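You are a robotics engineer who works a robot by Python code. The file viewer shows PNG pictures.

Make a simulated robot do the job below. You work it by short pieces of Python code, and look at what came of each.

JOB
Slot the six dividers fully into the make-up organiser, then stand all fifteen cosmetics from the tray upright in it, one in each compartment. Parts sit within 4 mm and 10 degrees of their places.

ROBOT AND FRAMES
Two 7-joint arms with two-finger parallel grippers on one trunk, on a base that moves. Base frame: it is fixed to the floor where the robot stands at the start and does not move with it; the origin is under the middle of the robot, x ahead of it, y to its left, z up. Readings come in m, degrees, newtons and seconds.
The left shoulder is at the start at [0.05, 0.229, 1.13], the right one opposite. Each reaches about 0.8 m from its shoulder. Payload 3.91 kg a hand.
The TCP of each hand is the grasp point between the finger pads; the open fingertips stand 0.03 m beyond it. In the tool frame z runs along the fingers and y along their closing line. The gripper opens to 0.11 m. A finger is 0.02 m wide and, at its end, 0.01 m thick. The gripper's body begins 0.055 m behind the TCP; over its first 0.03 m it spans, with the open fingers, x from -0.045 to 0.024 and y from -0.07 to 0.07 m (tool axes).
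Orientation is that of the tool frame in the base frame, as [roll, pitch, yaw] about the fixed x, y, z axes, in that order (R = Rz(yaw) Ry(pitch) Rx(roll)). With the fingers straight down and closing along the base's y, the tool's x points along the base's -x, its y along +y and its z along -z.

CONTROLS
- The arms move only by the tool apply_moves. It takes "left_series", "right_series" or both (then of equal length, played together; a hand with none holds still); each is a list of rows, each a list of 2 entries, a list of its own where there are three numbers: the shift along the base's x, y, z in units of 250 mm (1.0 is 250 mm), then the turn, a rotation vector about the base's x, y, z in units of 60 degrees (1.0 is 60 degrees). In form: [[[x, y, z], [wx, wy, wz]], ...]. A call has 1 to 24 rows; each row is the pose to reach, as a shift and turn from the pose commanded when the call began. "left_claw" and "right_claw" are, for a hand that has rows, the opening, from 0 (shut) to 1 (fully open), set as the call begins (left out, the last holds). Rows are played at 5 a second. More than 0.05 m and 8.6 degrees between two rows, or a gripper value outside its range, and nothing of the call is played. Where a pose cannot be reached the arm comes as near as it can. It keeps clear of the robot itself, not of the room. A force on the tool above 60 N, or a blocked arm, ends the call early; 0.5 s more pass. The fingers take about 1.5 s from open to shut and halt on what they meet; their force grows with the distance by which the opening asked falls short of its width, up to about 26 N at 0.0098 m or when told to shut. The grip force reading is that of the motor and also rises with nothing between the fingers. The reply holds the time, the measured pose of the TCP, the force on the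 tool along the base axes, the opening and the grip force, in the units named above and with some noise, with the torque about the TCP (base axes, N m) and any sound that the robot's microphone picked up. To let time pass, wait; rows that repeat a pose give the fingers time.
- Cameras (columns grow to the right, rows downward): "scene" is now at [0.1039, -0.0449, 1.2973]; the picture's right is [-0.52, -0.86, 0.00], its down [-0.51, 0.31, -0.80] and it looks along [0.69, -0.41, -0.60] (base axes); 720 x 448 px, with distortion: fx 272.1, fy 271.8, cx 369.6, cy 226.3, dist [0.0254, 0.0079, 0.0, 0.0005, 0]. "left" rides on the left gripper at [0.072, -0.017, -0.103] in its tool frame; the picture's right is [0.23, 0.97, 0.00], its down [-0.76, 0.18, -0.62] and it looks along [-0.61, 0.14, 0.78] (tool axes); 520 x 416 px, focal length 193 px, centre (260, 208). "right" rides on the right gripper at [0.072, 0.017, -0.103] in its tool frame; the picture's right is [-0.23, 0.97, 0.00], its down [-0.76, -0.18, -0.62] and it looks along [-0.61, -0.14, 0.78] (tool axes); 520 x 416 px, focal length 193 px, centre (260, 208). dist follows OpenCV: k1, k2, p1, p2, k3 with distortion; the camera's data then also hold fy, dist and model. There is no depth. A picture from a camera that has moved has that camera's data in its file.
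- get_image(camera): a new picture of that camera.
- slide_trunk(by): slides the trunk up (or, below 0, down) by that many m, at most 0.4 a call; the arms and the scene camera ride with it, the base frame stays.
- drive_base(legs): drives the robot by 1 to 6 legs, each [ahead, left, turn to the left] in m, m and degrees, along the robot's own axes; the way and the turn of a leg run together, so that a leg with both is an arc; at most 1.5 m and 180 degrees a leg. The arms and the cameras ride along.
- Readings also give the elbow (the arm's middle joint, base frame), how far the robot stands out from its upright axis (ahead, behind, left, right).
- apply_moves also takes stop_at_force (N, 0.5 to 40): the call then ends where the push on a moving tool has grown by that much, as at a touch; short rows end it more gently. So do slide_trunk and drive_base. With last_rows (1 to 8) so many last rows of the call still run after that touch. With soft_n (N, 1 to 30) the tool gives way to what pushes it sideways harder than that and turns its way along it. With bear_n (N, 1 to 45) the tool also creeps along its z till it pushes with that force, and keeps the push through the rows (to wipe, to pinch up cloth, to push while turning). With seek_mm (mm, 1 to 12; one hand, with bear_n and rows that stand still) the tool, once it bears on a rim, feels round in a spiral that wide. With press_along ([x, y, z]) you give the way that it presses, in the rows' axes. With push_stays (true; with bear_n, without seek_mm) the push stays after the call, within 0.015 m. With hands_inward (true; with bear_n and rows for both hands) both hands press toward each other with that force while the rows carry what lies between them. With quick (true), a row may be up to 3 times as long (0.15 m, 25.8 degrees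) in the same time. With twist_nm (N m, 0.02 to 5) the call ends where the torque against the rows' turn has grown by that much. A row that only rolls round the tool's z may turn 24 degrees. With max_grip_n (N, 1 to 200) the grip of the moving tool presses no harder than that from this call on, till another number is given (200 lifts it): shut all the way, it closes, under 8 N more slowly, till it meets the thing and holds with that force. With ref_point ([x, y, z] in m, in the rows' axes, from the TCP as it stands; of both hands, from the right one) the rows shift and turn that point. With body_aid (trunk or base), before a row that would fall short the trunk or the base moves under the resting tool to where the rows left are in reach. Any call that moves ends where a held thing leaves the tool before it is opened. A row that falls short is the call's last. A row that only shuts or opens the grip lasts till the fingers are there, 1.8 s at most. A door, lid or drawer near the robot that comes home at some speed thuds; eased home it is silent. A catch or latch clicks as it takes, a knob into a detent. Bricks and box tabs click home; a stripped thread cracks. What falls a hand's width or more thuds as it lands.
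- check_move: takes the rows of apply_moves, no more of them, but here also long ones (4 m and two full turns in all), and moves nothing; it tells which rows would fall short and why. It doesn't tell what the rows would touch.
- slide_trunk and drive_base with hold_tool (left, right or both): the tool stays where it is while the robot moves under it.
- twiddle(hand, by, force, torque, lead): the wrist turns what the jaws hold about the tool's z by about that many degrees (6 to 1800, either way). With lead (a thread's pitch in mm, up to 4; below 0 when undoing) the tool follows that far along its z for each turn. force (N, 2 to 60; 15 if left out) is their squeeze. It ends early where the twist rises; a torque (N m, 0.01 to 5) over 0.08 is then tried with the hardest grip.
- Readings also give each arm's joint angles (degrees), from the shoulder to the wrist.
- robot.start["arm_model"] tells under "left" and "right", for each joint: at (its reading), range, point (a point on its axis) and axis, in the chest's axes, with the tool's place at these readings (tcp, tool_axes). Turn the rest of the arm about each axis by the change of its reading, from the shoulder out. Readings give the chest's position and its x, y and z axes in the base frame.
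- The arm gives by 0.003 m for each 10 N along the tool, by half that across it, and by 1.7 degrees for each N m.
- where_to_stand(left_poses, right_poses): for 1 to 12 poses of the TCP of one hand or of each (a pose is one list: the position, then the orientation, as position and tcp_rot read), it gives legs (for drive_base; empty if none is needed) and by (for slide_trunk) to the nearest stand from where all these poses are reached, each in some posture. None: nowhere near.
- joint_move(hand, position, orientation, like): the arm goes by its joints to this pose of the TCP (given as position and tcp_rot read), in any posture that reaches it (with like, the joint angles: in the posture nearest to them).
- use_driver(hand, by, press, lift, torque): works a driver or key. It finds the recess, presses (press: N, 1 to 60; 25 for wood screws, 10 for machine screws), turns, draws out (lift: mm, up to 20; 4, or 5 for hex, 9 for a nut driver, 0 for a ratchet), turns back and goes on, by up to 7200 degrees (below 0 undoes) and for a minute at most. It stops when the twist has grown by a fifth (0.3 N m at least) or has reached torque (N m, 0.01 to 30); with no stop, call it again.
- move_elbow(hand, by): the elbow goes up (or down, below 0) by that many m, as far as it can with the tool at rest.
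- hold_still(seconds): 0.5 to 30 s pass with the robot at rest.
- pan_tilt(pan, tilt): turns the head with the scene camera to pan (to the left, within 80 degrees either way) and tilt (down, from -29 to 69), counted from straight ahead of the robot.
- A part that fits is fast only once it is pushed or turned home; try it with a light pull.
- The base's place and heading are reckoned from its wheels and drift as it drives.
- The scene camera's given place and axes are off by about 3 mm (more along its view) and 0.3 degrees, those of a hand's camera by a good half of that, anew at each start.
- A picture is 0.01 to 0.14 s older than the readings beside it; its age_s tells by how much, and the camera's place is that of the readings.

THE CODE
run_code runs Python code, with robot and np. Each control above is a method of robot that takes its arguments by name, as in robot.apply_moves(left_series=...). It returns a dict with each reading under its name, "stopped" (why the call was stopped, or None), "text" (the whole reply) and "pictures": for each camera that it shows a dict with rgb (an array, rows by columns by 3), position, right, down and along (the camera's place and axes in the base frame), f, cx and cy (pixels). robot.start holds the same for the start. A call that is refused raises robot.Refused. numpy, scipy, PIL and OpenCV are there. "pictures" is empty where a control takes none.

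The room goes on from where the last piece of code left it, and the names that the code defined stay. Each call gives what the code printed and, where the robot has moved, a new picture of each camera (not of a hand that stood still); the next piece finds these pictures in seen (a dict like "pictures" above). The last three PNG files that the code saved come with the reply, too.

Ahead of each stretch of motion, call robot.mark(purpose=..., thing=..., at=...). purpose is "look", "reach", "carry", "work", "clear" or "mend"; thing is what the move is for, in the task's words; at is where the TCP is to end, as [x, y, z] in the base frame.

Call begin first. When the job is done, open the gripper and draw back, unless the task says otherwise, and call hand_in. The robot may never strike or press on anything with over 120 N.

Request:
begin()

```text
The code runs in /workdir/runs/start0.
time: 0.0
left_position: [0.417, -0.0078, 1.1518]
left_tcp_rot: [-179.9, 0.0, -180.0]
left_wrist_force: [0.0, 0.1, 0.6]
left_ft_torque: [0.02, 0.02, 0.01]
left_opening: 0.11
left_gripper_force: 0.0
left_joint angles: [105.9, 8.7, -70.6, 82.3, 103.9, -113.0, 79.1]
left_elbow: [0.3457, 0.2561, 1.2225]
right_position: [0.2507, -0.3326, 1.175]
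right_tcp_rot: [180.0, 0.0, -180.0]
right_wrist_force: [0.0, -0.6, -0.3]
right_ft_torque: [-0.01, 0.0, -0.02]
right_opening: 0.1098
right_gripper_force: 0.1
right_joint angles: [19.9, 117.4, 18.1, 123.1, 134.7, -104.6, 38.7]
right_elbow: [0.0194, -0.5004, 1.2787]
trunk travel left (down, up): [-0.35, 0.153]
robot x, y, heading: [-0.0006, -0.0026, 0.1]
stands out: [0.461, 0.295, 0.323, 0.576]
chest position: [-0.0002, 0.0001, 1.1293]
chest axes: [[1.0, 0.0, 0.0], [0.0, 1.0, 0.0], [0.0, 0.0, 1.0]]
head pan, tilt: [-31.0, 36.9]
at 0 s; pictures: scene, right, left
```

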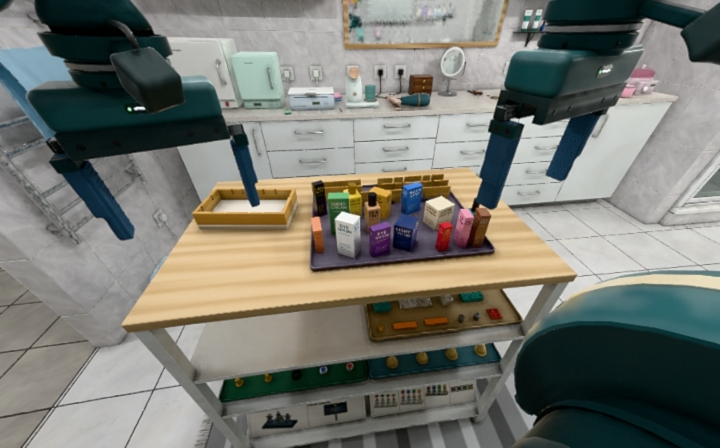

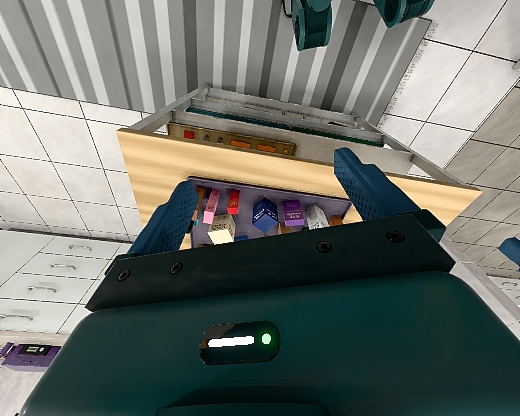

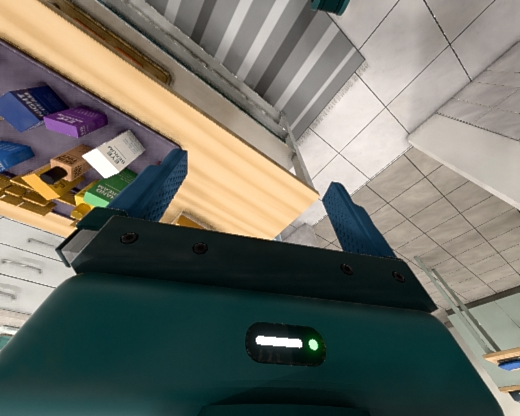

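```python
import numpy as np, cv2
from PIL import Image
print(robot.start.keys())
P=robot.start['pictures']
for k,v in P.items():
    print(k,{a:(b if a!='rgb' else b.shape) for a,b in v.items()})
print(robot.start['arm_model'])
def crop(p,x0,y0,x1,y1,s,name):
    im=Image.fromarray(p['rgb'][y0:y1,x0:x1]).resize(((x1-x0)*s,(y1-y0)*s),Image.BICUBIC); im.save(name)
crop(P['scene'],170,150,530,290,4,'a.png')
crop(P['scene'],180,165,320,245,8,'b.png')
crop(P['scene'],300,160,500,280,6,'c.png')
```

```text
dict_keys(['stopped', 'text', 'time', 'left_position', 'left_tcp_rot', 'left_wrist_force', 'left_ft_torque', 'left_opening', 'left_gripper_force', 'left_joint angles', 'left_elbow', 'right_position', 'right_tcp_rot', 'right_wrist_force', 'right_ft_torque', 'right_opening', 'right_gripper_force', 'right_joint angles', 'right_elbow', 'trunk travel left (down, up)', 'robot x, y, heading', 'stands out', 'chest position', 'chest axes', 'head pan, tilt', 'pictures', 'arm_model'])
scene {'position': array([ 0.1039, -0.0449,  1.2973]), 'right': array([-0.5157, -0.8568,  0.    ]), 'down': array([-0.514 ,  0.3094, -0.8   ]), 'along': array([ 0.6854, -0.4126, -0.5999]), 'f': 272.1, 'cx': 369.6, 'cy': 226.3, 'fy': 271.8, 'dist': array([0.0254, 0.0079, 0.    , 0.0005, 0.    ]), 'model': 'radial', 'age_s': 0.032, 'rgb': (448, 720, 3)}
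right {'position': array([ 0.178 , -0.316 ,  1.2773]), 'right': array([2.273e-01, 9.738e-01, 8.000e-04]), 'down': array([ 0.7622, -0.1784,  0.6223]), 'along': array([ 0.6062, -0.1408, -0.7828]), 'f': 193.3, 'cx': 260.0, 'cy': 208.0, 'age_s': 0.029, 'rgb': (416, 520, 3)}
left {'position': array([ 0.3451, -0.0245,  1.2558]), 'right': array([-0.2271,  0.9739,  0.0012]), 'down': array([0.7618, 0.1769, 0.6232]), 'along': array([ 0.6068,  0.1424, -0.782 ]), 'f': 193.3, 'cx': 260.0, 'cy': 208.0, 'age_s': 0.028, 'rgb': (416, 520, 3)}
{'left': {'at': [105.92, 8.71, -70.64, 82.29, 103.87, -113.02, 79.12], 'range': [[-66.0, 170.0], [-23.0, 147.0], [-147.0, 147.0], [2.0, 144.0], [-164.0, 164.0], [-115.0, 115.0], [-172.0, 172.0]], 'point': [[0.05, 0.1646, 0.0], [0.05, 0.229, 0.0], [0.1384, 0.2431, 0.0252], [0.3456, 0.2573, 0.0912], [0.381, 0.1761, 0.1331], [0.4164, -0.0083, 0.2129], [0.4164, -0.0083, 0.1579]], 'axis': [[0.0, -1.0, 0.0], [-0.2742, 0.0, 0.9617], [-0.9506, -0.1515, -0.2711], [0.307, -0.3277, -0.8935], [-0.1737, 0.9038, -0.3911], [-0.982, -0.1887, 0.0001], [0.0001, 0.0001, 1.0]], 'slides': [False, False, False, False, False, False, False], 'tcp': [0.4164, -0.0083, 0.0229], 'tool_axes': [[-1.0, 0.0, 0.0001], [0.0, 1.0, -0.0001], [-0.0001, -0.0001, -1.0]]}, 'right': {'at': [19.88, 117.37, 18.14, 123.14, 134.69, -104.58, 38.74], 'range': [[-66.0, 170.0], [-23.0, 147.0], [-147.0, 147.0], [2.0, 144.0], [-164.0, 164.0], [-115.0, 115.0], [-172.0, 172.0]], 'point': [[0.05, -0.1646, 0.0], [0.05, -0.229, 0.0], [0.0355, -0.3116, 0.0402], [0.0175, -0.5014, 0.1457], [0.0961, -0.4566, 0.1835], [0.2502, -0.3331, 0.2349], [0.2502, -0.3331, 0.1799]], 'axis': [[0.0, -1.0, 0.0], [-0.9404, 0.0, -0.34], [-0.1563, -0.8881, 0.4323], [-0.5798, 0.4368, 0.6877], [0.755, 0.6054, 0.252], [0.6255, -0.7802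, 0.0003], [0.0004, -0.0001, -1.0]], 'slides': [False, False, False, False, False, False, False], 'tcp': [0.2502, -0.3331, 0.0449], 'tool_axes': [[-1.0, 0.0004, -0.0004], [0.0004, 1.0, -0.0001], [0.0004, -0.0001, -1.0]]}}
at 0 s; pictures: a.png, b.png, c.png
```

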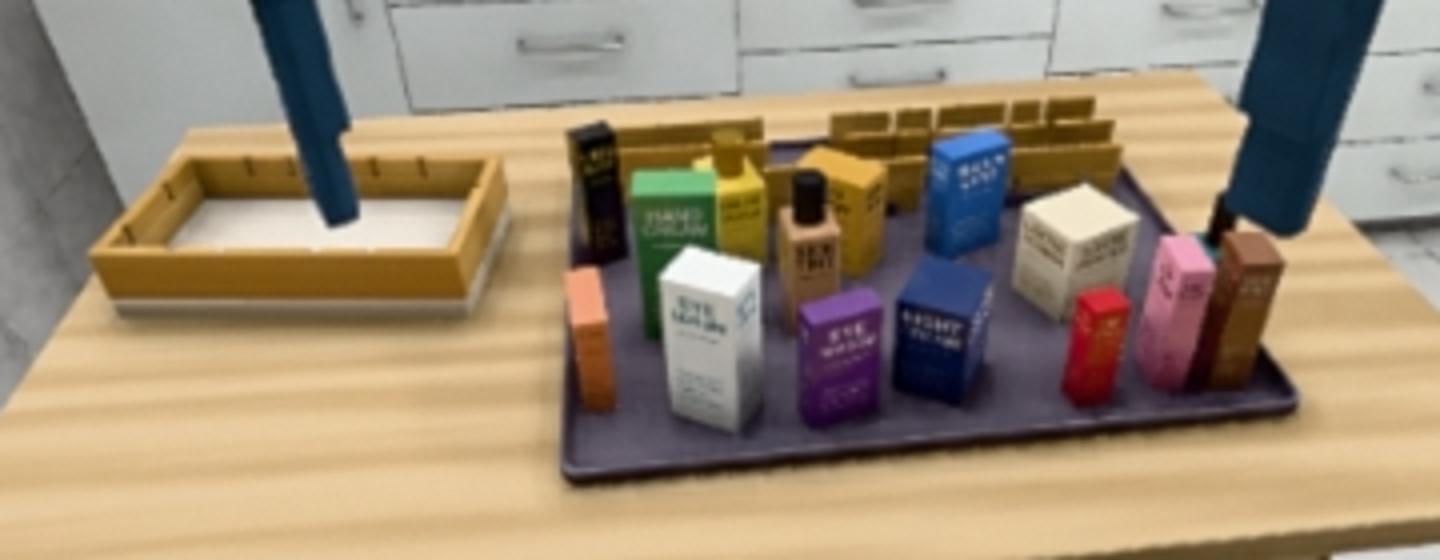

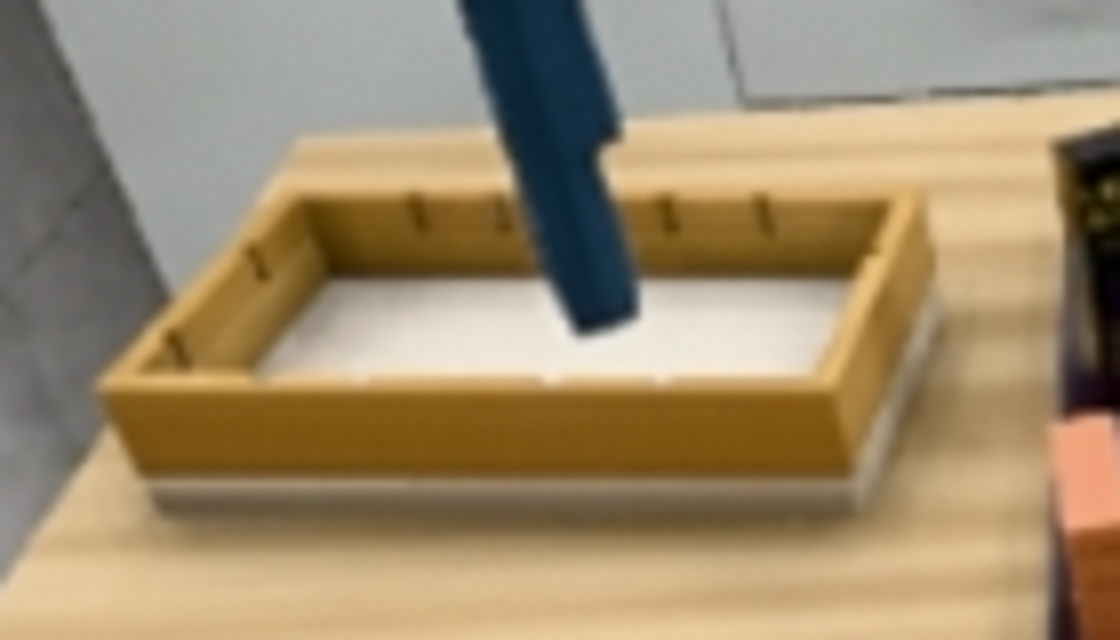

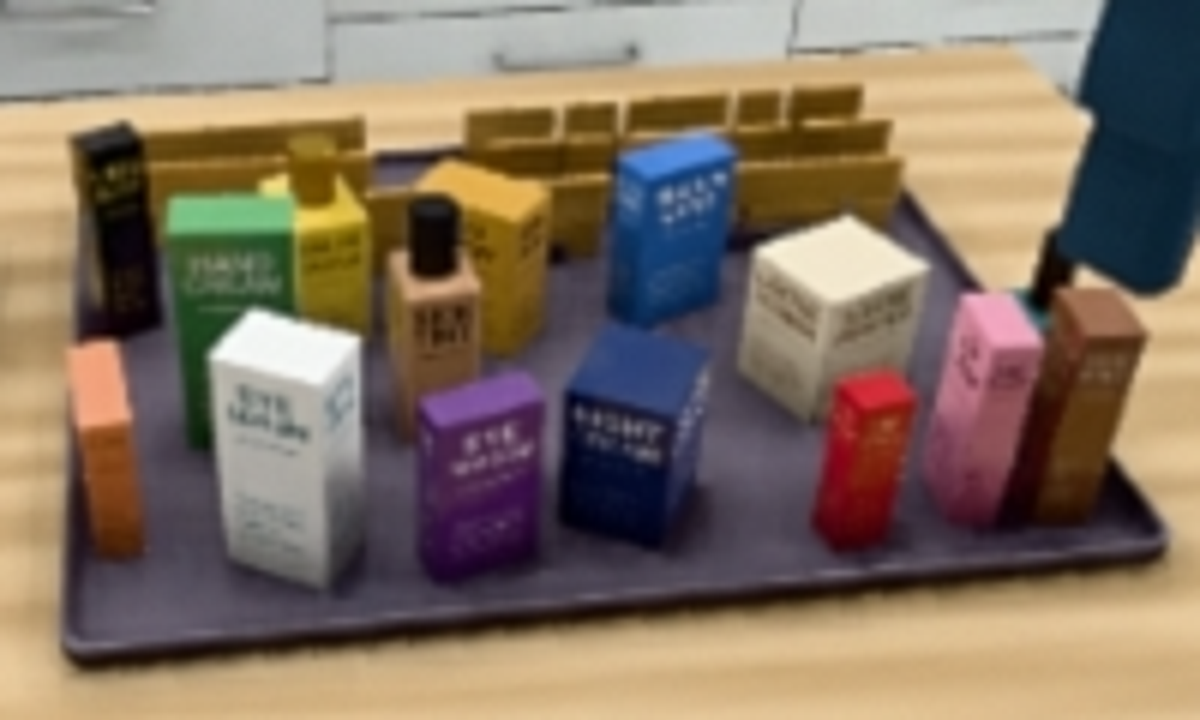

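```python
from scipy.spatial.transform import Rotation as Rot
from scipy.optimize import least_squares
np.set_printoptions(precision=4,suppress=True,linewidth=160)
def camR(p):
    R=np.array([p['right'],p['down'],p['along']],float)
    u,s,vt=np.linalg.svd(R); return u@vt
def ray(p,uv):
    uv=np.atleast_2d(np.array(uv,float))
    K=np.array([[p['f'],0,p['cx']],[0,p.get('fy',p['f']),p['cy']],[0,0,1]])
    if 'dist' in p:
        n=cv2.undistortPoints(uv.reshape(-1,1,2),K,np.array(p['dist'],float)).reshape(-1,2)
    else: n=(uv-[p['cx'],p['cy']])/p['f']
    d=np.c_[n,np.ones(len(n))]@camR(p)
    return d/np.linalg.norm(d,axis=1)[:,None]
def proj(p,X):
    X=np.atleast_2d(np.array(X,float))
    c=(X-p['position'])@camR(p).T
    n=c[:,:2]/c[:,2:3]
    if 'dist' in p:
        k1,k2,p1,p2,k3=p['dist']; x,y=n[:,0],n[:,1]; r2=x*x+y*y
        f=1+k1*r2+k2*r2**2+k3*r2**3
        n=np.c_[x*f+2*p1*x*y+p2*(r2+2*x*x), y*f+p1*(r2+2*y*y)+2*p2*x*y]
    return np.c_[n[:,0]*p['f']+p['cx'],n[:,1]*p.get('fy',p['f'])+p['cy']]
def onz(p,uv,z):
    d=ray(p,uv); t=(z-p['position'][2])/d[:,2]
    return p['position']+d*t[:,None]
def tri(obs):
    A=np.zeros((3,3));b=np.zeros(3)
    for p,uv in obs:
        d=ray(p,uv)[0]; M=np.eye(3)-np.outer(d,d); A+=M; b+=M@p['position']
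    X=np.linalg.solve(A,b)
    return X,[ (proj(p,X)[0]-uv).round(1) for p,uv in obs]
S,Rr,L=P['scene'],P['right'],P['left']
print(tri([(S,(122,326)),(Rr,(482,190)),(L,(319,193))]))
print(tri([(S,(577,277)),(Rr,(117,130))]))
crop(Rr,100,110,400,260,5,'a.png')
crop(L,0,30,330,260,4,'b.png')
```

```text
(array([0.5735, 0.1782, 0.8613]), [array([0.9, 0.7]), array([0.6, 0.2]), array([-0.1,  0.4])])
(array([ 0.2299, -0.6445,  0.8477]), [array([-1.3, -0.5]), array([-1., -1.])])
at 0 s; pictures: a.png, b.png
```

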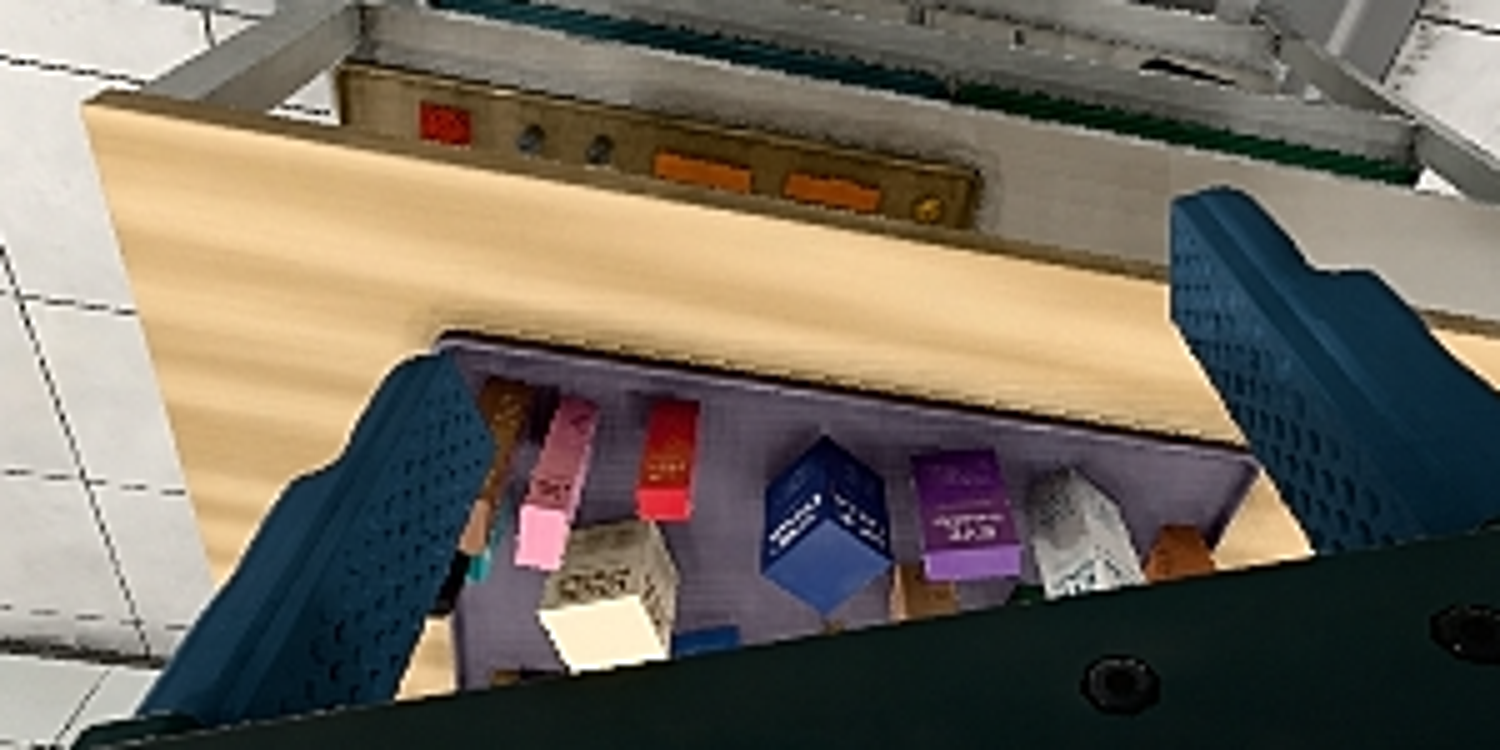

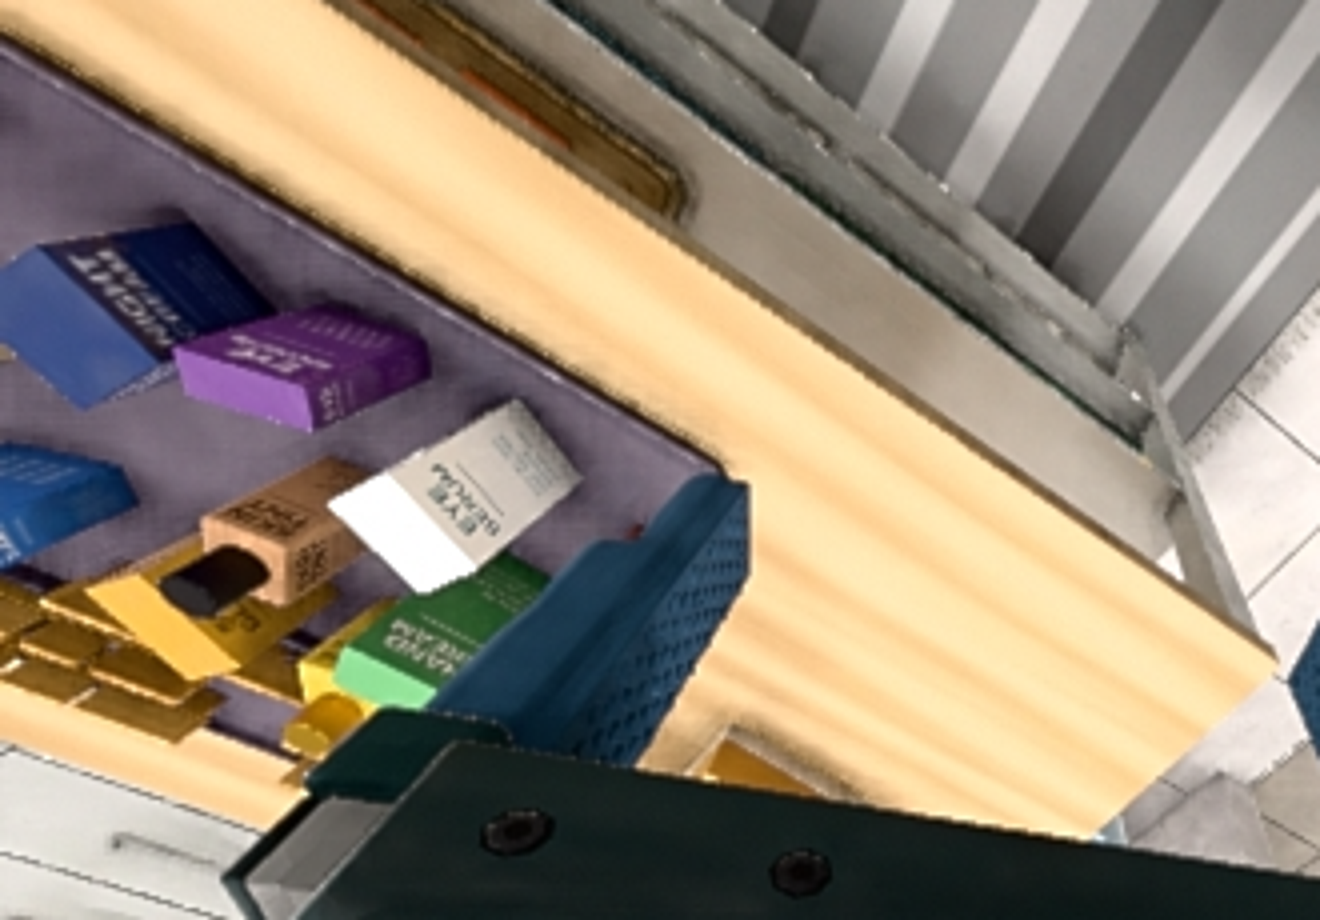

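```python
z=0.857
for n,uv in dict(FL=(122,326),FR=(577,277),BR=(468,168),BL=(217,182),trayFL=(311,270),trayFR=(494,251),trayBR=(450,191),orgFLb=(199.5,228.5),orgFRb=(287,228),orgBRb=(297.5,204)).items():
    print(n,onz(S,uv,z))
for zz in (0.90,0.91,0.92):
  print(zz)
  for n,uv in dict(oFL=(192.5,213),oFR=(284.5,213),oBR=(295,189),oBL=(215.5,189)).items():
    print(n,onz(S,uv,zz))
def ortho(p,z,xr,yr,res,name=None,rot=0,c=(0,0)):
    xs=np.arange(xr[1],xr[0],-res); ys=np.arange(yr[1],yr[0],-res)
    X,Y=np.meshgrid(xs,ys,indexing='ij')
    cr,sr=np.cos(np.radians(rot)),np.sin(np.radians(rot))
    pts=np.c_[c[0]+cr*X.ravel()-sr*Y.ravel(),c[1]+sr*X.ravel()+cr*Y.ravel(),np.full(X.size,z)]
    uv=proj(p,pts).reshape(*X.shape,2).astype(np.float32)
    im=cv2.remap(p['rgb'],uv[...,0],uv[...,1],cv2.INTER_CUBIC)
    if name: Image.fromarray(im).save(name)
    return im
_=ortho(S,z,(0.1,1.2),(-0.95,0.3),0.001,'a.png')
```

```text
FL [[0.5807 0.1819 0.857 ]]
FR [[ 0.2251 -0.6329  0.857 ]]
BR [[ 0.7293 -0.8521  0.857 ]]
BL [[ 1.091 -0.032  0.857]]
trayFL [[ 0.5354 -0.1529  0.857 ]]
trayFR [[ 0.369  -0.5518  0.857 ]]
trayBR [[ 0.6362 -0.6703  0.857 ]]
orgFLb [[0.8304 0.0424 0.857 ]]
orgFRb [[ 0.7142 -0.1549  0.857 ]]
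orgBRb [[ 0.8157 -0.219   0.857 ]]
0.9
oFL [[0.8418 0.0429 0.9   ]]
oFR [[ 0.7212 -0.1585  0.9   ]]
oBR [[ 0.8306 -0.2236  0.9   ]]
oBL [[ 0.9493 -0.0235  0.9   ]]
0.91
oFL [[0.8232 0.0407 0.91  ]]
oFR [[ 0.7057 -0.1556  0.91  ]]
oBR [[ 0.8123 -0.2191  0.91  ]]
oBL [[ 0.928 -0.024  0.91 ]]
0.92
oFL [[0.8046 0.0385 0.92  ]]
oFR [[ 0.6901 -0.1527  0.92  ]]
oBR [[ 0.794  -0.2146  0.92  ]]
oBL [[ 0.9067 -0.0246  0.92  ]]
at 0 s; pictures: a.png
```

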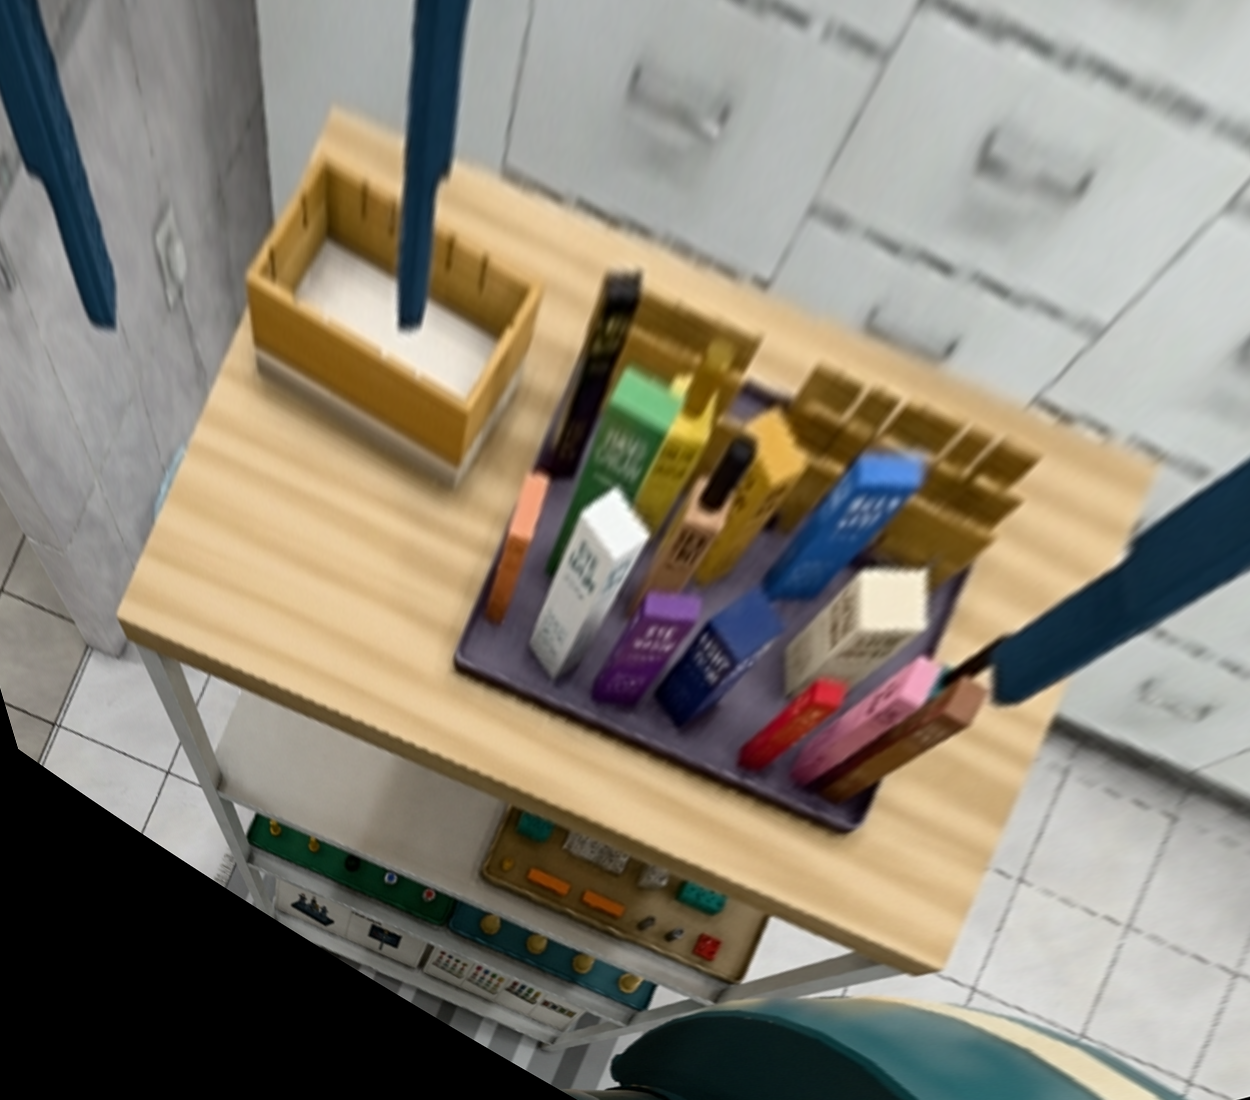

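```python
print(onz(Rr,[(313,48),(300,45),(330,40),(395,25),(420,18)],0.05))
print(onz(L,[(330,12),(315,5)],0.05))
th=-23.5
def T2B(u,v,th=th):
    c,s=np.cos(np.radians(th)),np.sin(np.radians(th)); return np.array([c*u-s*v,s*u+c*v])
def pose(u,v,z,yaw): 
    b=T2B(u,v); return [b[0],b[1],z,180,0,180+th+yaw]
tests={
 'org_left':dict(left_poses=[pose(0.84,0.33,0.95,0),pose(0.84,0.15,0.95,0),pose(0.74,0.25,1.05,0)]),
 'org_right':dict(right_poses=[pose(0.84,0.33,0.95,0),pose(0.84,0.15,0.95,0),pose(0.74,0.25,1.05,0)]),
 'org+div_left':dict(left_poses=[pose(0.84,0.33,0.95,0),pose(0.84,0.15,0.95,0),pose(0.87,-0.2,0.93,90)]),
 'org+div_right':dict(right_poses=[pose(0.84,0.33,0.95,0),pose(0.84,0.15,0.95,0),pose(0.87,-0.2,0.93,90)]),
 'div_right':dict(right_poses=[pose(0.87,-0.2,0.93,90)]),
}
for k,a in tests.items():
    try:
        r=robot.where_to_stand(**a); print(k,r['text'])
    except Exception as e: print(k,e)
crop(Rr,180,0,480,150,4,'a.png')
crop(S,100,260,720,448,2,'b.png')
```

```text
[[ 0.2136 -0.057   0.05  ]
 [ 0.1878 -0.1178  0.05  ]
 [ 0.2022  0.0243  0.05  ]
 [ 0.2168  0.3178  0.05  ]
 [ 0.2177  0.4242  0.05  ]]
[[0.1336 0.2448 0.05  ]
 [0.1286 0.1718 0.05  ]]
org_left legs: [[0.225, 0.15, 0.0], [0.0, 0.0, -90.0]]
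by: 0.0
org_right legs: [[0.225, 0.15, 0.0], [0.0, 0.0, 30.0]]
by: 0.0
org+div_left legs: [[1.2, -0.6, 0.0], [0.0, 0.0, 15.0]]
by: 0.0
org+div_right legs: [[0.15, 0.0, 0.0], [0.0, 0.0, 60.0]]
by: 0.0
div_right legs: [[0.075, -0.15, 0.0], [0.0, 0.0, 30.0]]
by: 0.0
at 0 s; pictures: scene, a.png, b.png
```

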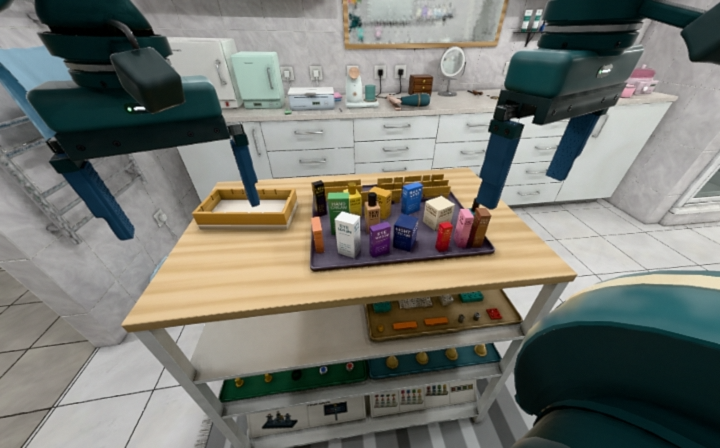

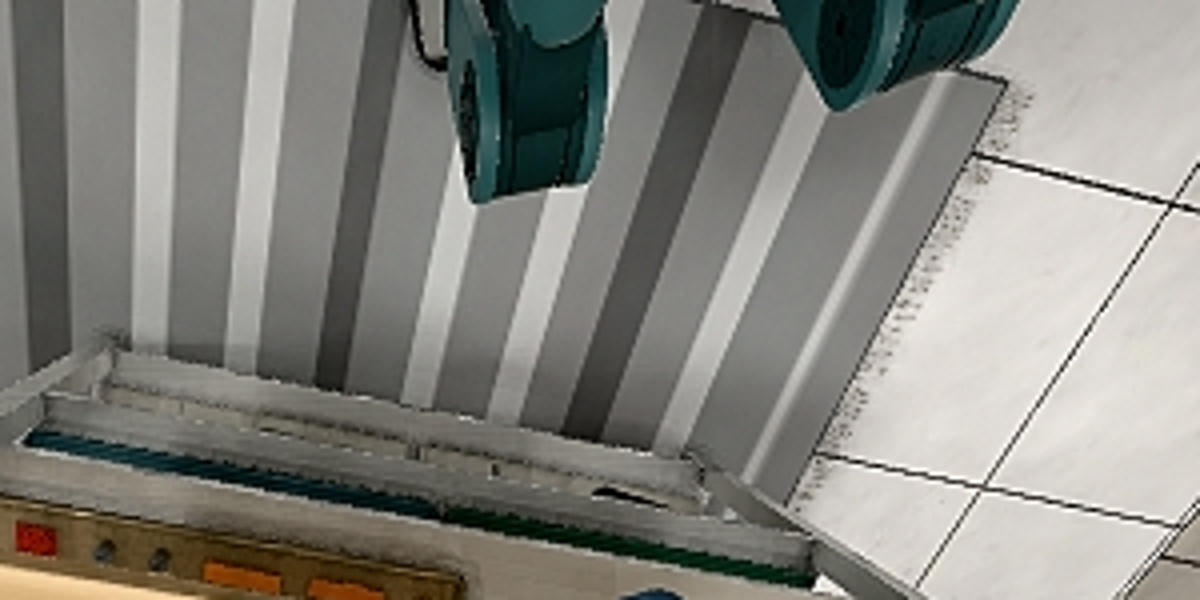

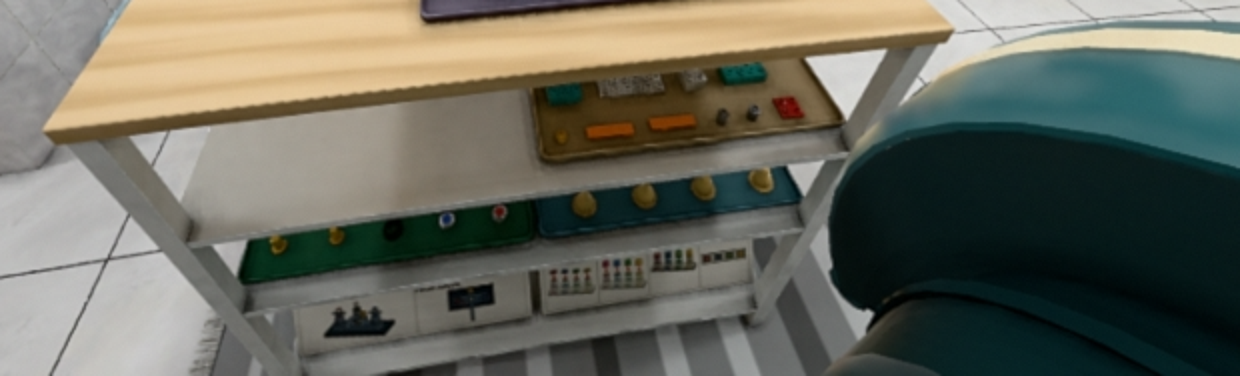

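```python
AM=robot.start['arm_model']
def fk(side,q,all_=False):
    m=AM[side]; R=np.eye(3); t=np.zeros(3); pts=[];axs=[]
    for i in range(7):
        p=np.array(m['point'][i]); a=np.array(m['axis'][i]); a=a/np.linalg.norm(a)
        pts.append(R@p+t); axs.append(R@a)
        Ri=Rot.from_rotvec(a*np.radians(q[i]-m['at'][i])).as_matrix()
        t=t+R@(p-Ri@p); R=R@Ri
    tcp=R@np.array(m['tcp'])+t; Rt=R@np.array(m['tool_axes']).T
    return (tcp,Rt,np.array(pts),np.array(axs)) if all_ else (tcp,Rt)
def ik(side,p,R,q0,it=60):
    rg=np.array(AM[side]['range']); q=np.array(q0,float)
    for k in range(it):
        t,Rt,pts,axs=fk(side,q,True)
        e=np.r_[p-t,0.3*Rot.from_matrix(R@Rt.T).as_rotvec()]
        if np.linalg.norm(e)<3e-4: break
        J=np.r_[np.cross(axs,t-pts).T,0.3*axs.T]
        act=np.ones(7,bool)
        for _ in range(3):
            Ja=J*act
            dq=np.degrees(Ja.T@np.linalg.solve(Ja@Ja.T+2e-4*np.eye(6),e))
            bad=((q+dq<rg[:,0]+2)&(dq<0))|((q+dq>rg[:,1]-2)&(dq>0))
            if not (bad&act).any(): break
            act&=~bad
        dq*=min(1,20/(np.abs(dq).max()+1e-9))
        q=np.clip(q+dq,rg[:,0]+2,rg[:,1]-2)
    return q,np.linalg.norm(e)
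def Rdown(yaw):  # yaw 0 = start orientation (tool x to -x, closing along y)
    return Rot.from_euler('xyz',[180,0,180+yaw],degrees=True).as_matrix()
q0=robot.start['right_joint angles']
def test(cu,cv,phi,cz,pts):
    out=[]
    for n,(u,v,z,yaw) in pts.items():
        d=np.array([u-cu,v-cv]); c,s=np.cos(np.radians(phi)),np.sin(np.radians(phi))
        p=np.array([c*d[0]+s*d[1],-s*d[0]+c*d[1],z-cz])
        q,e=ik('right',p,Rdown(yaw-phi),q0)
        print('  ',n,q.round(0),round(e,3))
pts=dict(orgFL=(0.85,0.34,0.95,-7),orgFLh=(0.85,0.34,1.05,-7),orgc=(0.79,0.245,0.93,83),orgc2=(0.79,0.245,0.93,-97),div=(0.88,-0.21,0.93,90),div2=(0.88,-0.21,0.93,-90),brown=(0.59,-0.33,0.96,0),near=(0.58,-0.05,0.94,0),nearh=(0.58,-0.05,1.1,0),teal=(0.68,-0.35,0.93,0))
for a in [(0.145,0.14,50,1.18),(0.145,0.16,40,1.18),(0.145,0.10,65,1.18)]:
    print(a); test(*a,pts)
```

```text
(0.145, 0.14, 50, 1.18)
   orgFL [ -0. 119.  10. 108. 117. -86.  78.] 0.31
   orgFLh [ -0. 122.  -4.  98. 128. -69.  51.] 0.235
   orgc [-14. 117. -12. 111. 108. -42. -17.] 0.129
   orgc2 [-55. 137.  15.  81. 132. -52. 153.] 0.0
   div [-10.  73.  39.  43.  58. -96. -96.] 0.0
   div2 [ -7.  72.  39.  43.  55. -97.  83.] 0.0
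   brown [  20.  115.   -2.  123.  117. -105.   78.] 0.457
   near [ 69. 135. -94. 140.  85. -66.  56.] 0.0
   nearh [ 69. 142. -57. 136. 116. -91.  49.] 0.0
   teal [  20.  111.   -2.  123.  108. -105.   79.] 0.486
(0.145, 0.16, 40, 1.18)
   orgFL [ 20. 117. -10. 115. 119. -85.  61.] 0.396
   orgFLh [ 20. 117. -12. 105. 126. -85.  41.] 0.372
   orgc [ -0.  94.  -4. 116.  90. -71. -17.] 0.194
   orgc2 [ 11. 109. -51. 114. 162. -13.  79.] 0.299
   div [ 51.  74. -38.  32.  73. -89. -97.] 0.0
   div2 [ 46.  72. -22.  32.  63. -92.  82.] 0.0
   brown [  20.  107.   18.  123.  120. -105.   78.] 0.47
   near [ 49. 121. -76. 137.  88. -60.  58.] 0.0
   nearh [ 61. 128. -49. 133. 115. -91.  52.] 0.0
   teal [  20.  102.   18.  123.  109. -105.   76.] 0.505
(0.145, 0.1, 65, 1.18)
   orgFL [ -6.  95.  -5.  94.  94. -66.  76.] 0.126
   orgFLh [-54. 131.  25.  54. 130. -78.  59.] 0.0
   orgc [ 20.  71. -13.  89.  72. -97. -15.] 0.0
   orgc2 [-41. 108.  15.  89. 106. -65. 166.] 0.0
   div [  77.  114. -106.   49.  113.  -73.  -94.] 0.0
   div2 [  65.  113. -106.   49.  125.  -69.   83.] 0.0
   brown [  20.  122.   -1.  123.  129. -105.   92.] 0.536
   near [  77.  118.  -62.  123.  108. -106.   74.] 0.216
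   nearh [  77.  128.  -63.  123.  110. -105.   65.] 0.123
   teal [  20.  115.   -2.  123.  118. -105.   94.] 0.567
at 0 s; pictures: none, as the robot has not moved
```

```python
import time
def ik(side,p,R,q0,it=80,mg=2):
    rg=np.array(AM[side]['range']); q=np.clip(np.array(q0,float),rg[:,0]+mg,rg[:,1]-mg); lam=1e-2
    def err(q):
        t,Rt,pts,axs=fk(side,q,True)
        return np.r_[p-t,0.3*Rot.from_matrix(R@Rt.T).as_rotvec()],np.r_[np.cross(axs,t-pts).T,0.3*axs.T]
    e,J=err(q)
    for k in range(it):
        if np.linalg.norm(e)<3e-4: break
        act=np.ones(7,bool)
        for _ in range(4):
            Ja=J*act
            dq=np.degrees(Ja.T@np.linalg.solve(Ja@Ja.T+lam*np.eye(6),e))
            bad=((q<=rg[:,0]+mg+1e-6)&(dq<0))|((q>=rg[:,1]-mg-1e-6)&(dq>0))
            if not (bad&act).any(): break
            act&=~bad
        qn=np.clip(q+dq,rg[:,0]+mg,rg[:,1]-mg); en,Jn=err(qn)
        if np.linalg.norm(en)<np.linalg.norm(e): q,e,J=qn,en,Jn; lam=max(lam/2,1e-5)
        else: lam*=4
        if lam>50: break
    return q,np.linalg.norm(e)
t0=time.time()
for a in [(0.145,0.14,50,1.18),(0.145,0.16,40,1.18),(0.145,0.10,65,1.18)]:
    print(a); test(*a,pts)
print(time.time()-t0)
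```

```text
(0.145, 0.14, 50, 1.18)
   orgFL [-64. 145.  24.  61. 138. -59.  58.] 0.038
   orgFLh [-64. 145.  39.  49. 130. -79.  57.] 0.015
   orgc [-58. 132.  24.  81. 122. -57. -23.] 0.0
   orgc2 [-57. 134.  20.  81. 126. -55. 156.] 0.0
   div [ 26.  96. -57.  43. 117. -73. -95.] 0.0
   div2 [ 57.  94. -81.  43. 109. -76.  86.] 0.0
   brown [  45.  145. -110.   97.  133.  -46.  -23.] 0.0
   near [ 40. 135. -82. 140.  91. -45.  57.] 0.0
   nearh [ 74. 140. -58. 136. 114. -95.  51.] 0.0
   teal [  71.  133. -106.   76.  111.  -66.  -13.] 0.0
(0.145, 0.16, 40, 1.18)
   orgFL [-64. 145.  36.  69. 126. -58.  63.] 0.085
   orgFLh [-64. 145.  50.  61. 120. -74.  63.] 0.063
   orgc [-64. 145.  28.  74. 130. -56. -29.] 0.005
   orgc2 [-64. 145.  28.  74. 130. -56. 151.] 0.005
   div [ 45.  72. -22.  32.  62. -92. -98.] 0.0
   div2 [ 56.  76. -51.  32.  80. -87.  84.] 0.0
   brown [ 69. 139. -97.  97. 104. -68.  -6.] 0.0
   near [ 28. 126. -64. 137.  93. -48.  58.] 0.0
   nearh [ 63. 127. -49. 133. 114. -92.  52.] 0.0
   teal [ 58. 120. -96.  74. 117. -62. -13.] 0.0
(0.145, 0.1, 65, 1.18)
   orgFL [ 61.  54. -41.  55.  62. -99.  63.] 0.0
   orgFLh [-53. 132.  23.  54. 132. -77.  59.] 0.0
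   orgc [ 21.  72. -15.  89.  73. -97. -15.] 0.0
   orgc2 [ 29.  77. -28.  89.  79. -91. 167.] 0.0
   div [  70.  113. -106.   49.  119.  -71.  -95.] 0.0
   div2 [ 100.  117. -104.   49.   90.  -84.   88.] 0.0
   brown [  38.  145. -132.   94.  162.  -39.  -45.] 0.02
   near [  1. 145. -91. 142. 162.  -3.  -8.] 0.006
   nearh [  93.  145.  -63.  137.  111. -113.   61.] 0.029
   teal [  63.  145. -121.   76.  130.  -55.  -24.] 0.0
0.24536681175231934
at 0 s; pictures: none, as the robot has not moved
```

```python
def B2T(x,y,th=th):
    c,s=np.cos(np.radians(th)),np.sin(np.radians(th)); return np.array([c*x+s*y,-s*x+c*y])
t0=time.time()
for u in (0.93,0.96,0.99):
  for v in (-0.3,-0.15,0.0,0.15):
    r=robot.where_to_stand(right_poses=[pose(u,v,0.95,0)])
    lg=r.get('legs')
    if lg: print(u,v,lg,B2T(lg[0][0],lg[0][1]), sum(l[2] for l in lg)-th)
    else: print(u,v,r['text'])
r=robot.where_to_stand(right_poses=[pose(*a) for a in pts.values()]); print(r['text'])
r=robot.where_to_stand(left_poses=[pose(*a) for a in pts.values()]); print(r['text'])
print(time.time()-t0)
```

```text
0.93 -0.3 [[0.0, -0.375, 0.0], [0.0, 0.0, 60.0]] [ 0.1495 -0.3439] 83.5
0.93 -0.15 [[0.075, -0.15, 0.0], [0.0, 0.0, 60.0]] [ 0.1286 -0.1077] 83.5
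0.93 0.0 [[0.15, 0.0, 0.0], [0.0, 0.0, 30.0]] [0.1376 0.0598] 53.5
0.93 0.15 [[0.825, 0.45, 0.0]] [0.5771 0.7416] 23.5
0.96 -0.3 [[1.2, -0.6, 0.0], [0.0, 0.0, -15.0]] [ 1.3397 -0.0717] 8.5
0.96 -0.15 [[1.2, -0.6, 0.0], [0.0, 0.0, -15.0]] [ 1.3397 -0.0717] 8.5
0.96 0.0 [[1.125, 0.3, 0.0], [0.0, 0.0, -30.0]] [0.9121 0.7237] -6.5
0.96 0.15 [[0.825, 0.45, 0.0]] [0.5771 0.7416] 23.5
0.99 -0.3 [[1.2, -0.6, 0.0]] [ 1.3397 -0.0717] 23.5
0.99 -0.15 [[1.2, -0.6, 0.0], [0.0, 0.0, -15.0]] [ 1.3397 -0.0717] 8.5
0.99 0.0 [[1.125, 0.3, 0.0], [0.0, 0.0, -30.0]] [0.9121 0.7237] -6.5
0.99 0.15 [[0.825, 0.45, 0.0]] [0.5771 0.7416] 23.5
legs: None
by: None
legs: [[1.2, -0.6, 0.0], [0.0, 0.0, 90.0]]
by: 0.0
4.839617013931274
at 0 s; pictures: scene
```

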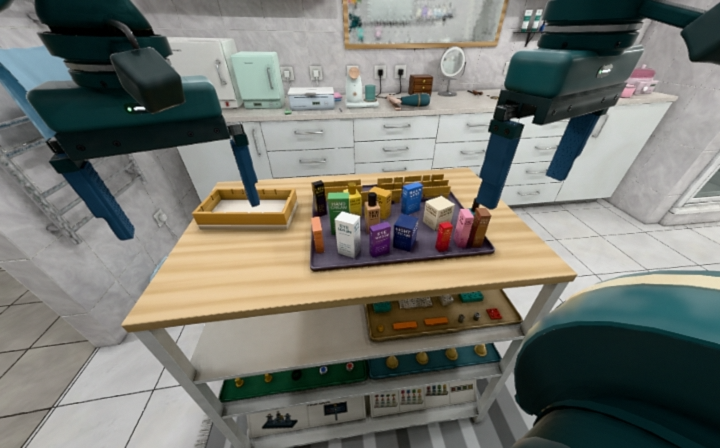

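```python
st=robot.start
p0=np.array(st['right_position']); R0=Rot.from_euler('xyz',st['right_tcp_rot'],degrees=True).as_matrix()
def simrows(cu,cv,phi,cz,seq):
    rows=[]
    for (u,v,z,yaw) in seq:
        d=np.array([u-cu,v-cv]); c,s=np.cos(np.radians(phi)),np.sin(np.radians(phi))
        p=np.array([c*d[0]+s*d[1],-s*d[0]+c*d[1],z-cz+1.1293])
        rows.append([list((p-p0)/0.25),[0,0,(yaw-phi)/60]])
    return rows
seq=[(0.7,-0.15,1.1,0),(0.88,-0.21,1.02,-90),(0.88,-0.21,0.93,-90),(0.88,-0.21,1.04,-90),(0.79,0.245,1.04,80),(0.79,0.245,0.93,80),(0.85,0.34,1.05,0),(0.85,0.34,0.93,0),(0.85,0.34,1.05,0),(0.6,-0.33,1.07,-40),(0.6,-0.33,0.95,-40),(0.6,-0.33,1.07,-40),(0.58,-0.05,1.07,0),(0.58,-0.05,0.92,0)]
for a in [(0.145,0.14,50,1.18),(0.145,0.12,58,1.18),(0.145,0.10,65,1.2)]:
    r=robot.check_move(right_series=simrows(*a,seq)); print(a,r['text']); 
print(r.keys())
```

```text
(0.145, 0.14, 50, 1.18) right hand would fall short: row 10, 11, 12, 13, 14 (row 10: joint 2, 6 at its end (1 is at the shoulder); short by 0.024 m and 1.0 degrees; another posture of the arm reaches the last pose; with body_aid the robot looks for a place from which the rows are in reach)
(0.145, 0.12, 58, 1.18) right hand would fall short: row 10, 11, 12, 13, 14 (row 10: joint 2, 6 at its end (1 is at the shoulder); short by 0.156 m and 9.0 degrees; another posture of the arm reaches the last pose; with body_aid the robot looks for a place from which the rows are in reach)
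(0.145, 0.1, 65, 1.2) right hand would fall short: row 10, 11, 12, 13, 14 (row 10: joint 2, 6 at its end (1 is at the shoulder); short by 0.233 m and 13.0 degrees; another posture of the arm reaches the last pose; with body_aid the robot looks for a place from which the rows are in reach)
dict_keys(['stopped', 'text', 'right hand would fall short', 'pictures'])
at 0 s; pictures: scene
```

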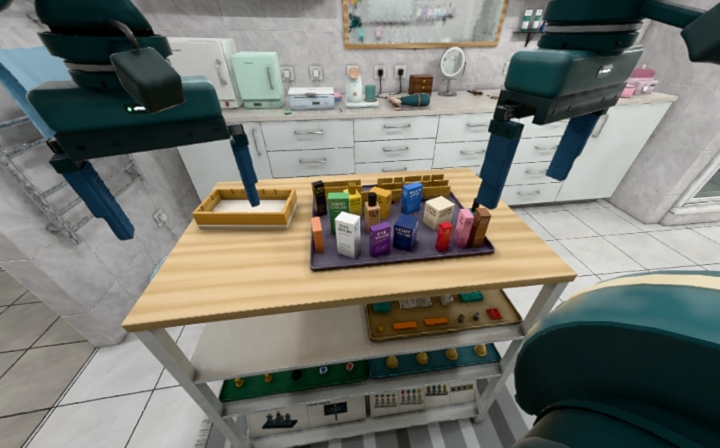

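```python
def simrows(side,cu,cv,phi,cz,seq):
    p0=np.array(st[side+'_position']); rows=[]
    for (u,v,z,yaw) in seq:
        d=np.array([u-cu,v-cv]); c,s=np.cos(np.radians(phi)),np.sin(np.radians(phi))
        p=np.array([c*d[0]+s*d[1],-s*d[0]+c*d[1],z-cz+1.1293])
        rows.append([list((p-p0)/0.25),[0,0,(yaw-phi)/60]])
    return rows
seq=[(0.7,-0.15,1.1,0),(0.88,-0.21,1.02,-90),(0.88,-0.21,0.93,-90),(0.88,-0.21,1.04,-90),(0.79,0.245,1.04,80),(0.79,0.245,0.93,80),(0.84,0.33,1.05,0),(0.84,0.33,0.93,0),(0.84,0.33,1.05,0),(0.59,-0.33,1.07,-40),(0.59,-0.33,0.95,-40),(0.59,-0.33,1.07,-40),(0.58,-0.08,1.07,0),(0.58,-0.08,0.92,0),(0.58,-0.08,1.07,0),(0.84,0.33,1.05,0)]
t0=time.time()
def short(r): return r['text'][:170]
for phi in (35,40,45,50):
  for sv in (-0.02,0.03):
    for cz in (1.13,1.22):
      cv=sv-(0.05*np.sin(np.radians(phi))-0.229*np.cos(np.radians(phi)))
      r=robot.check_move(right_series=simrows('right',0.148,cv,phi,cz,seq)); print('R',phi,sv,cz,short(r))
for phi in (-40,-50,-60):
  for sv in (0.0,0.05):
    for cz in (1.13,1.22):
      cv=sv-(0.05*np.sin(np.radians(phi))+0.229*np.cos(np.radians(phi)))
      r=robot.check_move(left_series=simrows('left',0.148,cv,phi,cz,seq)); print('L',phi,sv,cz,short(r))
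print(time.time()-t0)
```

```text
R 35 -0.02 1.13 right hand would fall short: row 7, 8, 9, 16 (row 7: the arm is stretched; short by 0.035 m and 18.0 degrees; no clear posture reaches the last pose from here; it does wi
R 35 -0.02 1.22 right hand would fall short: row 7, 8, 9, 16 (row 7: joint 4 at its end (1 is at the shoulder); short by 0.025 m and 12.0 degrees; no clear posture reaches the last pose 
R 35 0.03 1.13 right hand would fall short: row 2, 3, 4, 7, 8, 9, 10, 11, 12, 13, 14, 15, 16 (row 2: joint 1 at its end (1 is at the shoulder); short by 0.003 m and 1.0 degrees; another
R 35 0.03 1.22 right hand would fall short: row 3 (row 3: the arm is stretched; short by 0.035 m and 0.0 degrees; another posture of the arm reaches the last pose; with body_aid the rob
R 40 -0.02 1.13 right hand would fall short: row 7, 8, 9, 16 (row 7: the arm is stretched; short by 0.019 m and 9.0 degrees; no clear posture reaches the last pose from here; it does wit
R 40 -0.02 1.22 right hand would fall short: row 7, 8, 9, 16 (row 7: the arm is stretched; short by 0.007 m and 3.0 degrees; no clear posture reaches the last pose from here; it does wit
R 40 0.03 1.13 every row is in reach
R 40 0.03 1.22 every row is in reach
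R 45 -0.02 1.13 right hand would fall short: row 7, 9, 16 (row 7: the arm is stretched; short by 0.006 m and 3.0 degrees; the last pose is in reach with the trunk moved by 0.05 m; with b
R 45 -0.02 1.22 right hand would fall short: row 8 (row 8: the arm is stretched; short by 0.006 m and 0.0 degrees; another posture of the arm reaches the last pose; with body_aid the rob
R 45 0.03 1.13 every row is in reach
R 45 0.03 1.22 right hand would fall short: row 11, 12 (row 11: joint 2, 6 at its end (1 is at the shoulder); short by 0.071 m and 0.0 degrees; another posture of the arm reaches the la
R 50 -0.02 1.13 right hand would fall short: row 10, 11, 12, 13 (row 10: joint 2, 6 at its end (1 is at the shoulder); short by 0.044 m and 2.0 degrees; another posture of the arm reache
R 50 -0.02 1.22 right hand would fall short: row 10, 11, 12, 13 (row 10: joint 2, 6 at its end (1 is at the shoulder); short by 0.076 m and 5.0 degrees; another posture of the arm reache
R 50 0.03 1.13 right hand would fall short: row 10, 11, 12, 13 (row 10: joint 2, 6 at its end (1 is at the shoulder); short by 0.053 m and 3.0 degrees; another posture of the arm reache
R 50 0.03 1.22 right hand would fall short: row 10, 11, 12, 13, 14, 15 (row 10: joint 2, 6 at its end (1 is at the shoulder); short by 0.091 m and 5.0 degrees; another posture of the ar
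L -40 0.0 1.13 left hand would fall short: row 16 (row 16: the arm is stretched; short by 0.005 m and 0.0 degrees; the last pose is in reach with the trunk moved by 0.05 m; with body_ai
L -40 0.0 1.22 every row is in reach
L -40 0.05 1.13 every row is in reach
L -40 0.05 1.22 every row is in reach
L -50 0.0 1.13 every row is in reach
L -50 0.0 1.22 every row is in reach
L -50 0.05 1.13 every row is in reach
L -50 0.05 1.22 every row is in reach
L -60 0.0 1.13 left hand would fall short: row 14 (row 14: joint 4 at its end (1 is at the shoulder); short by 0.051 m and 0.0 degrees; another posture of the arm reaches the last pose;
L -60 0.0 1.22 left hand would fall short: row 14, 15 (row 14: joint 4 at its end (1 is at the shoulder); short by 0.141 m and 0.0 degrees; another posture of the arm reaches the last p
L -60 0.05 1.13 every row is in reach
L -60 0.05 1.22 every row is in reach
25.503299713134766
at 0 s; pictures: scene
```

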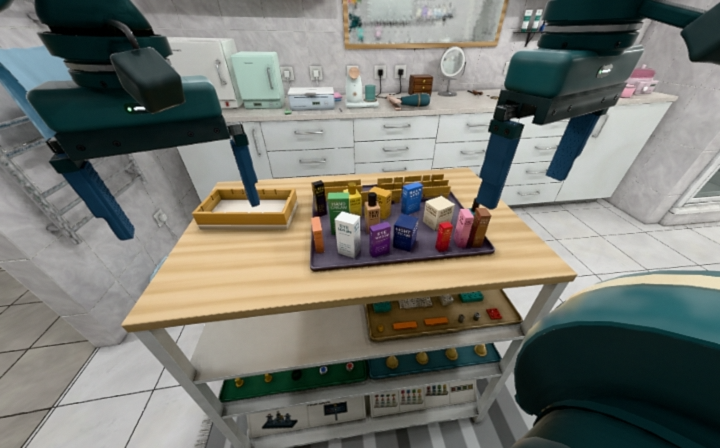

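```python
def snap(cam,n=6):
    ps=[robot.get_image(camera=cam)['pictures'][cam] for _ in range(n)]
    p=dict(ps[-1]); p['rgb']=np.clip(np.mean([q['rgb'].astype(np.float32) for q in ps],0)+0.5,0,255).astype(np.uint8)
    for k in ('position','right','down','along'): p[k]=np.mean([q[k] for q in ps],0)
    p['_sd']=(np.std([q['position'] for q in ps],0),np.std([q['along'] for q in ps],0),np.std([q['rgb'].astype(float) for q in ps],0).mean())
    return p
V={}
t0=time.time()
for c in ('scene','left','right'):
    V['s_'+c]=snap(c,8); print(c,V['s_'+c]['position'],V['s_'+c]['_sd'])
print(time.time()-t0)
def crop(p,x0,y0,x1,y1,s,name,gam=1.0):
    a=p['rgb'][y0:y1,x0:x1]
    if gam!=1: a=(255*(a/255.)**gam).astype(np.uint8)
    Image.fromarray(a).resize(((x1-x0)*s,(y1-y0)*s),Image.LANCZOS).save(name)
crop(V['s_scene'],305,168,455,215,10,'a.png',0.7)
crop(V['s_scene'],185,180,305,235,10,'b.png',0.8)
```

```text
scene [ 0.1039 -0.0449  1.2973] (array([0., 0., 0.]), array([0., 0., 0.]), np.float64(0.6886389706204876))
left [ 0.3451 -0.0245  1.2558] (array([0., 0., 0.]), array([0., 0., 0.]), np.float64(5.160027330898974))
right [ 0.178  -0.316   1.2773] (array([0., 0., 0.]), array([0., 0., 0.]), np.float64(7.580142132252432))
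14.55750060081482
at 0 s; pictures: a.png, b.png
```

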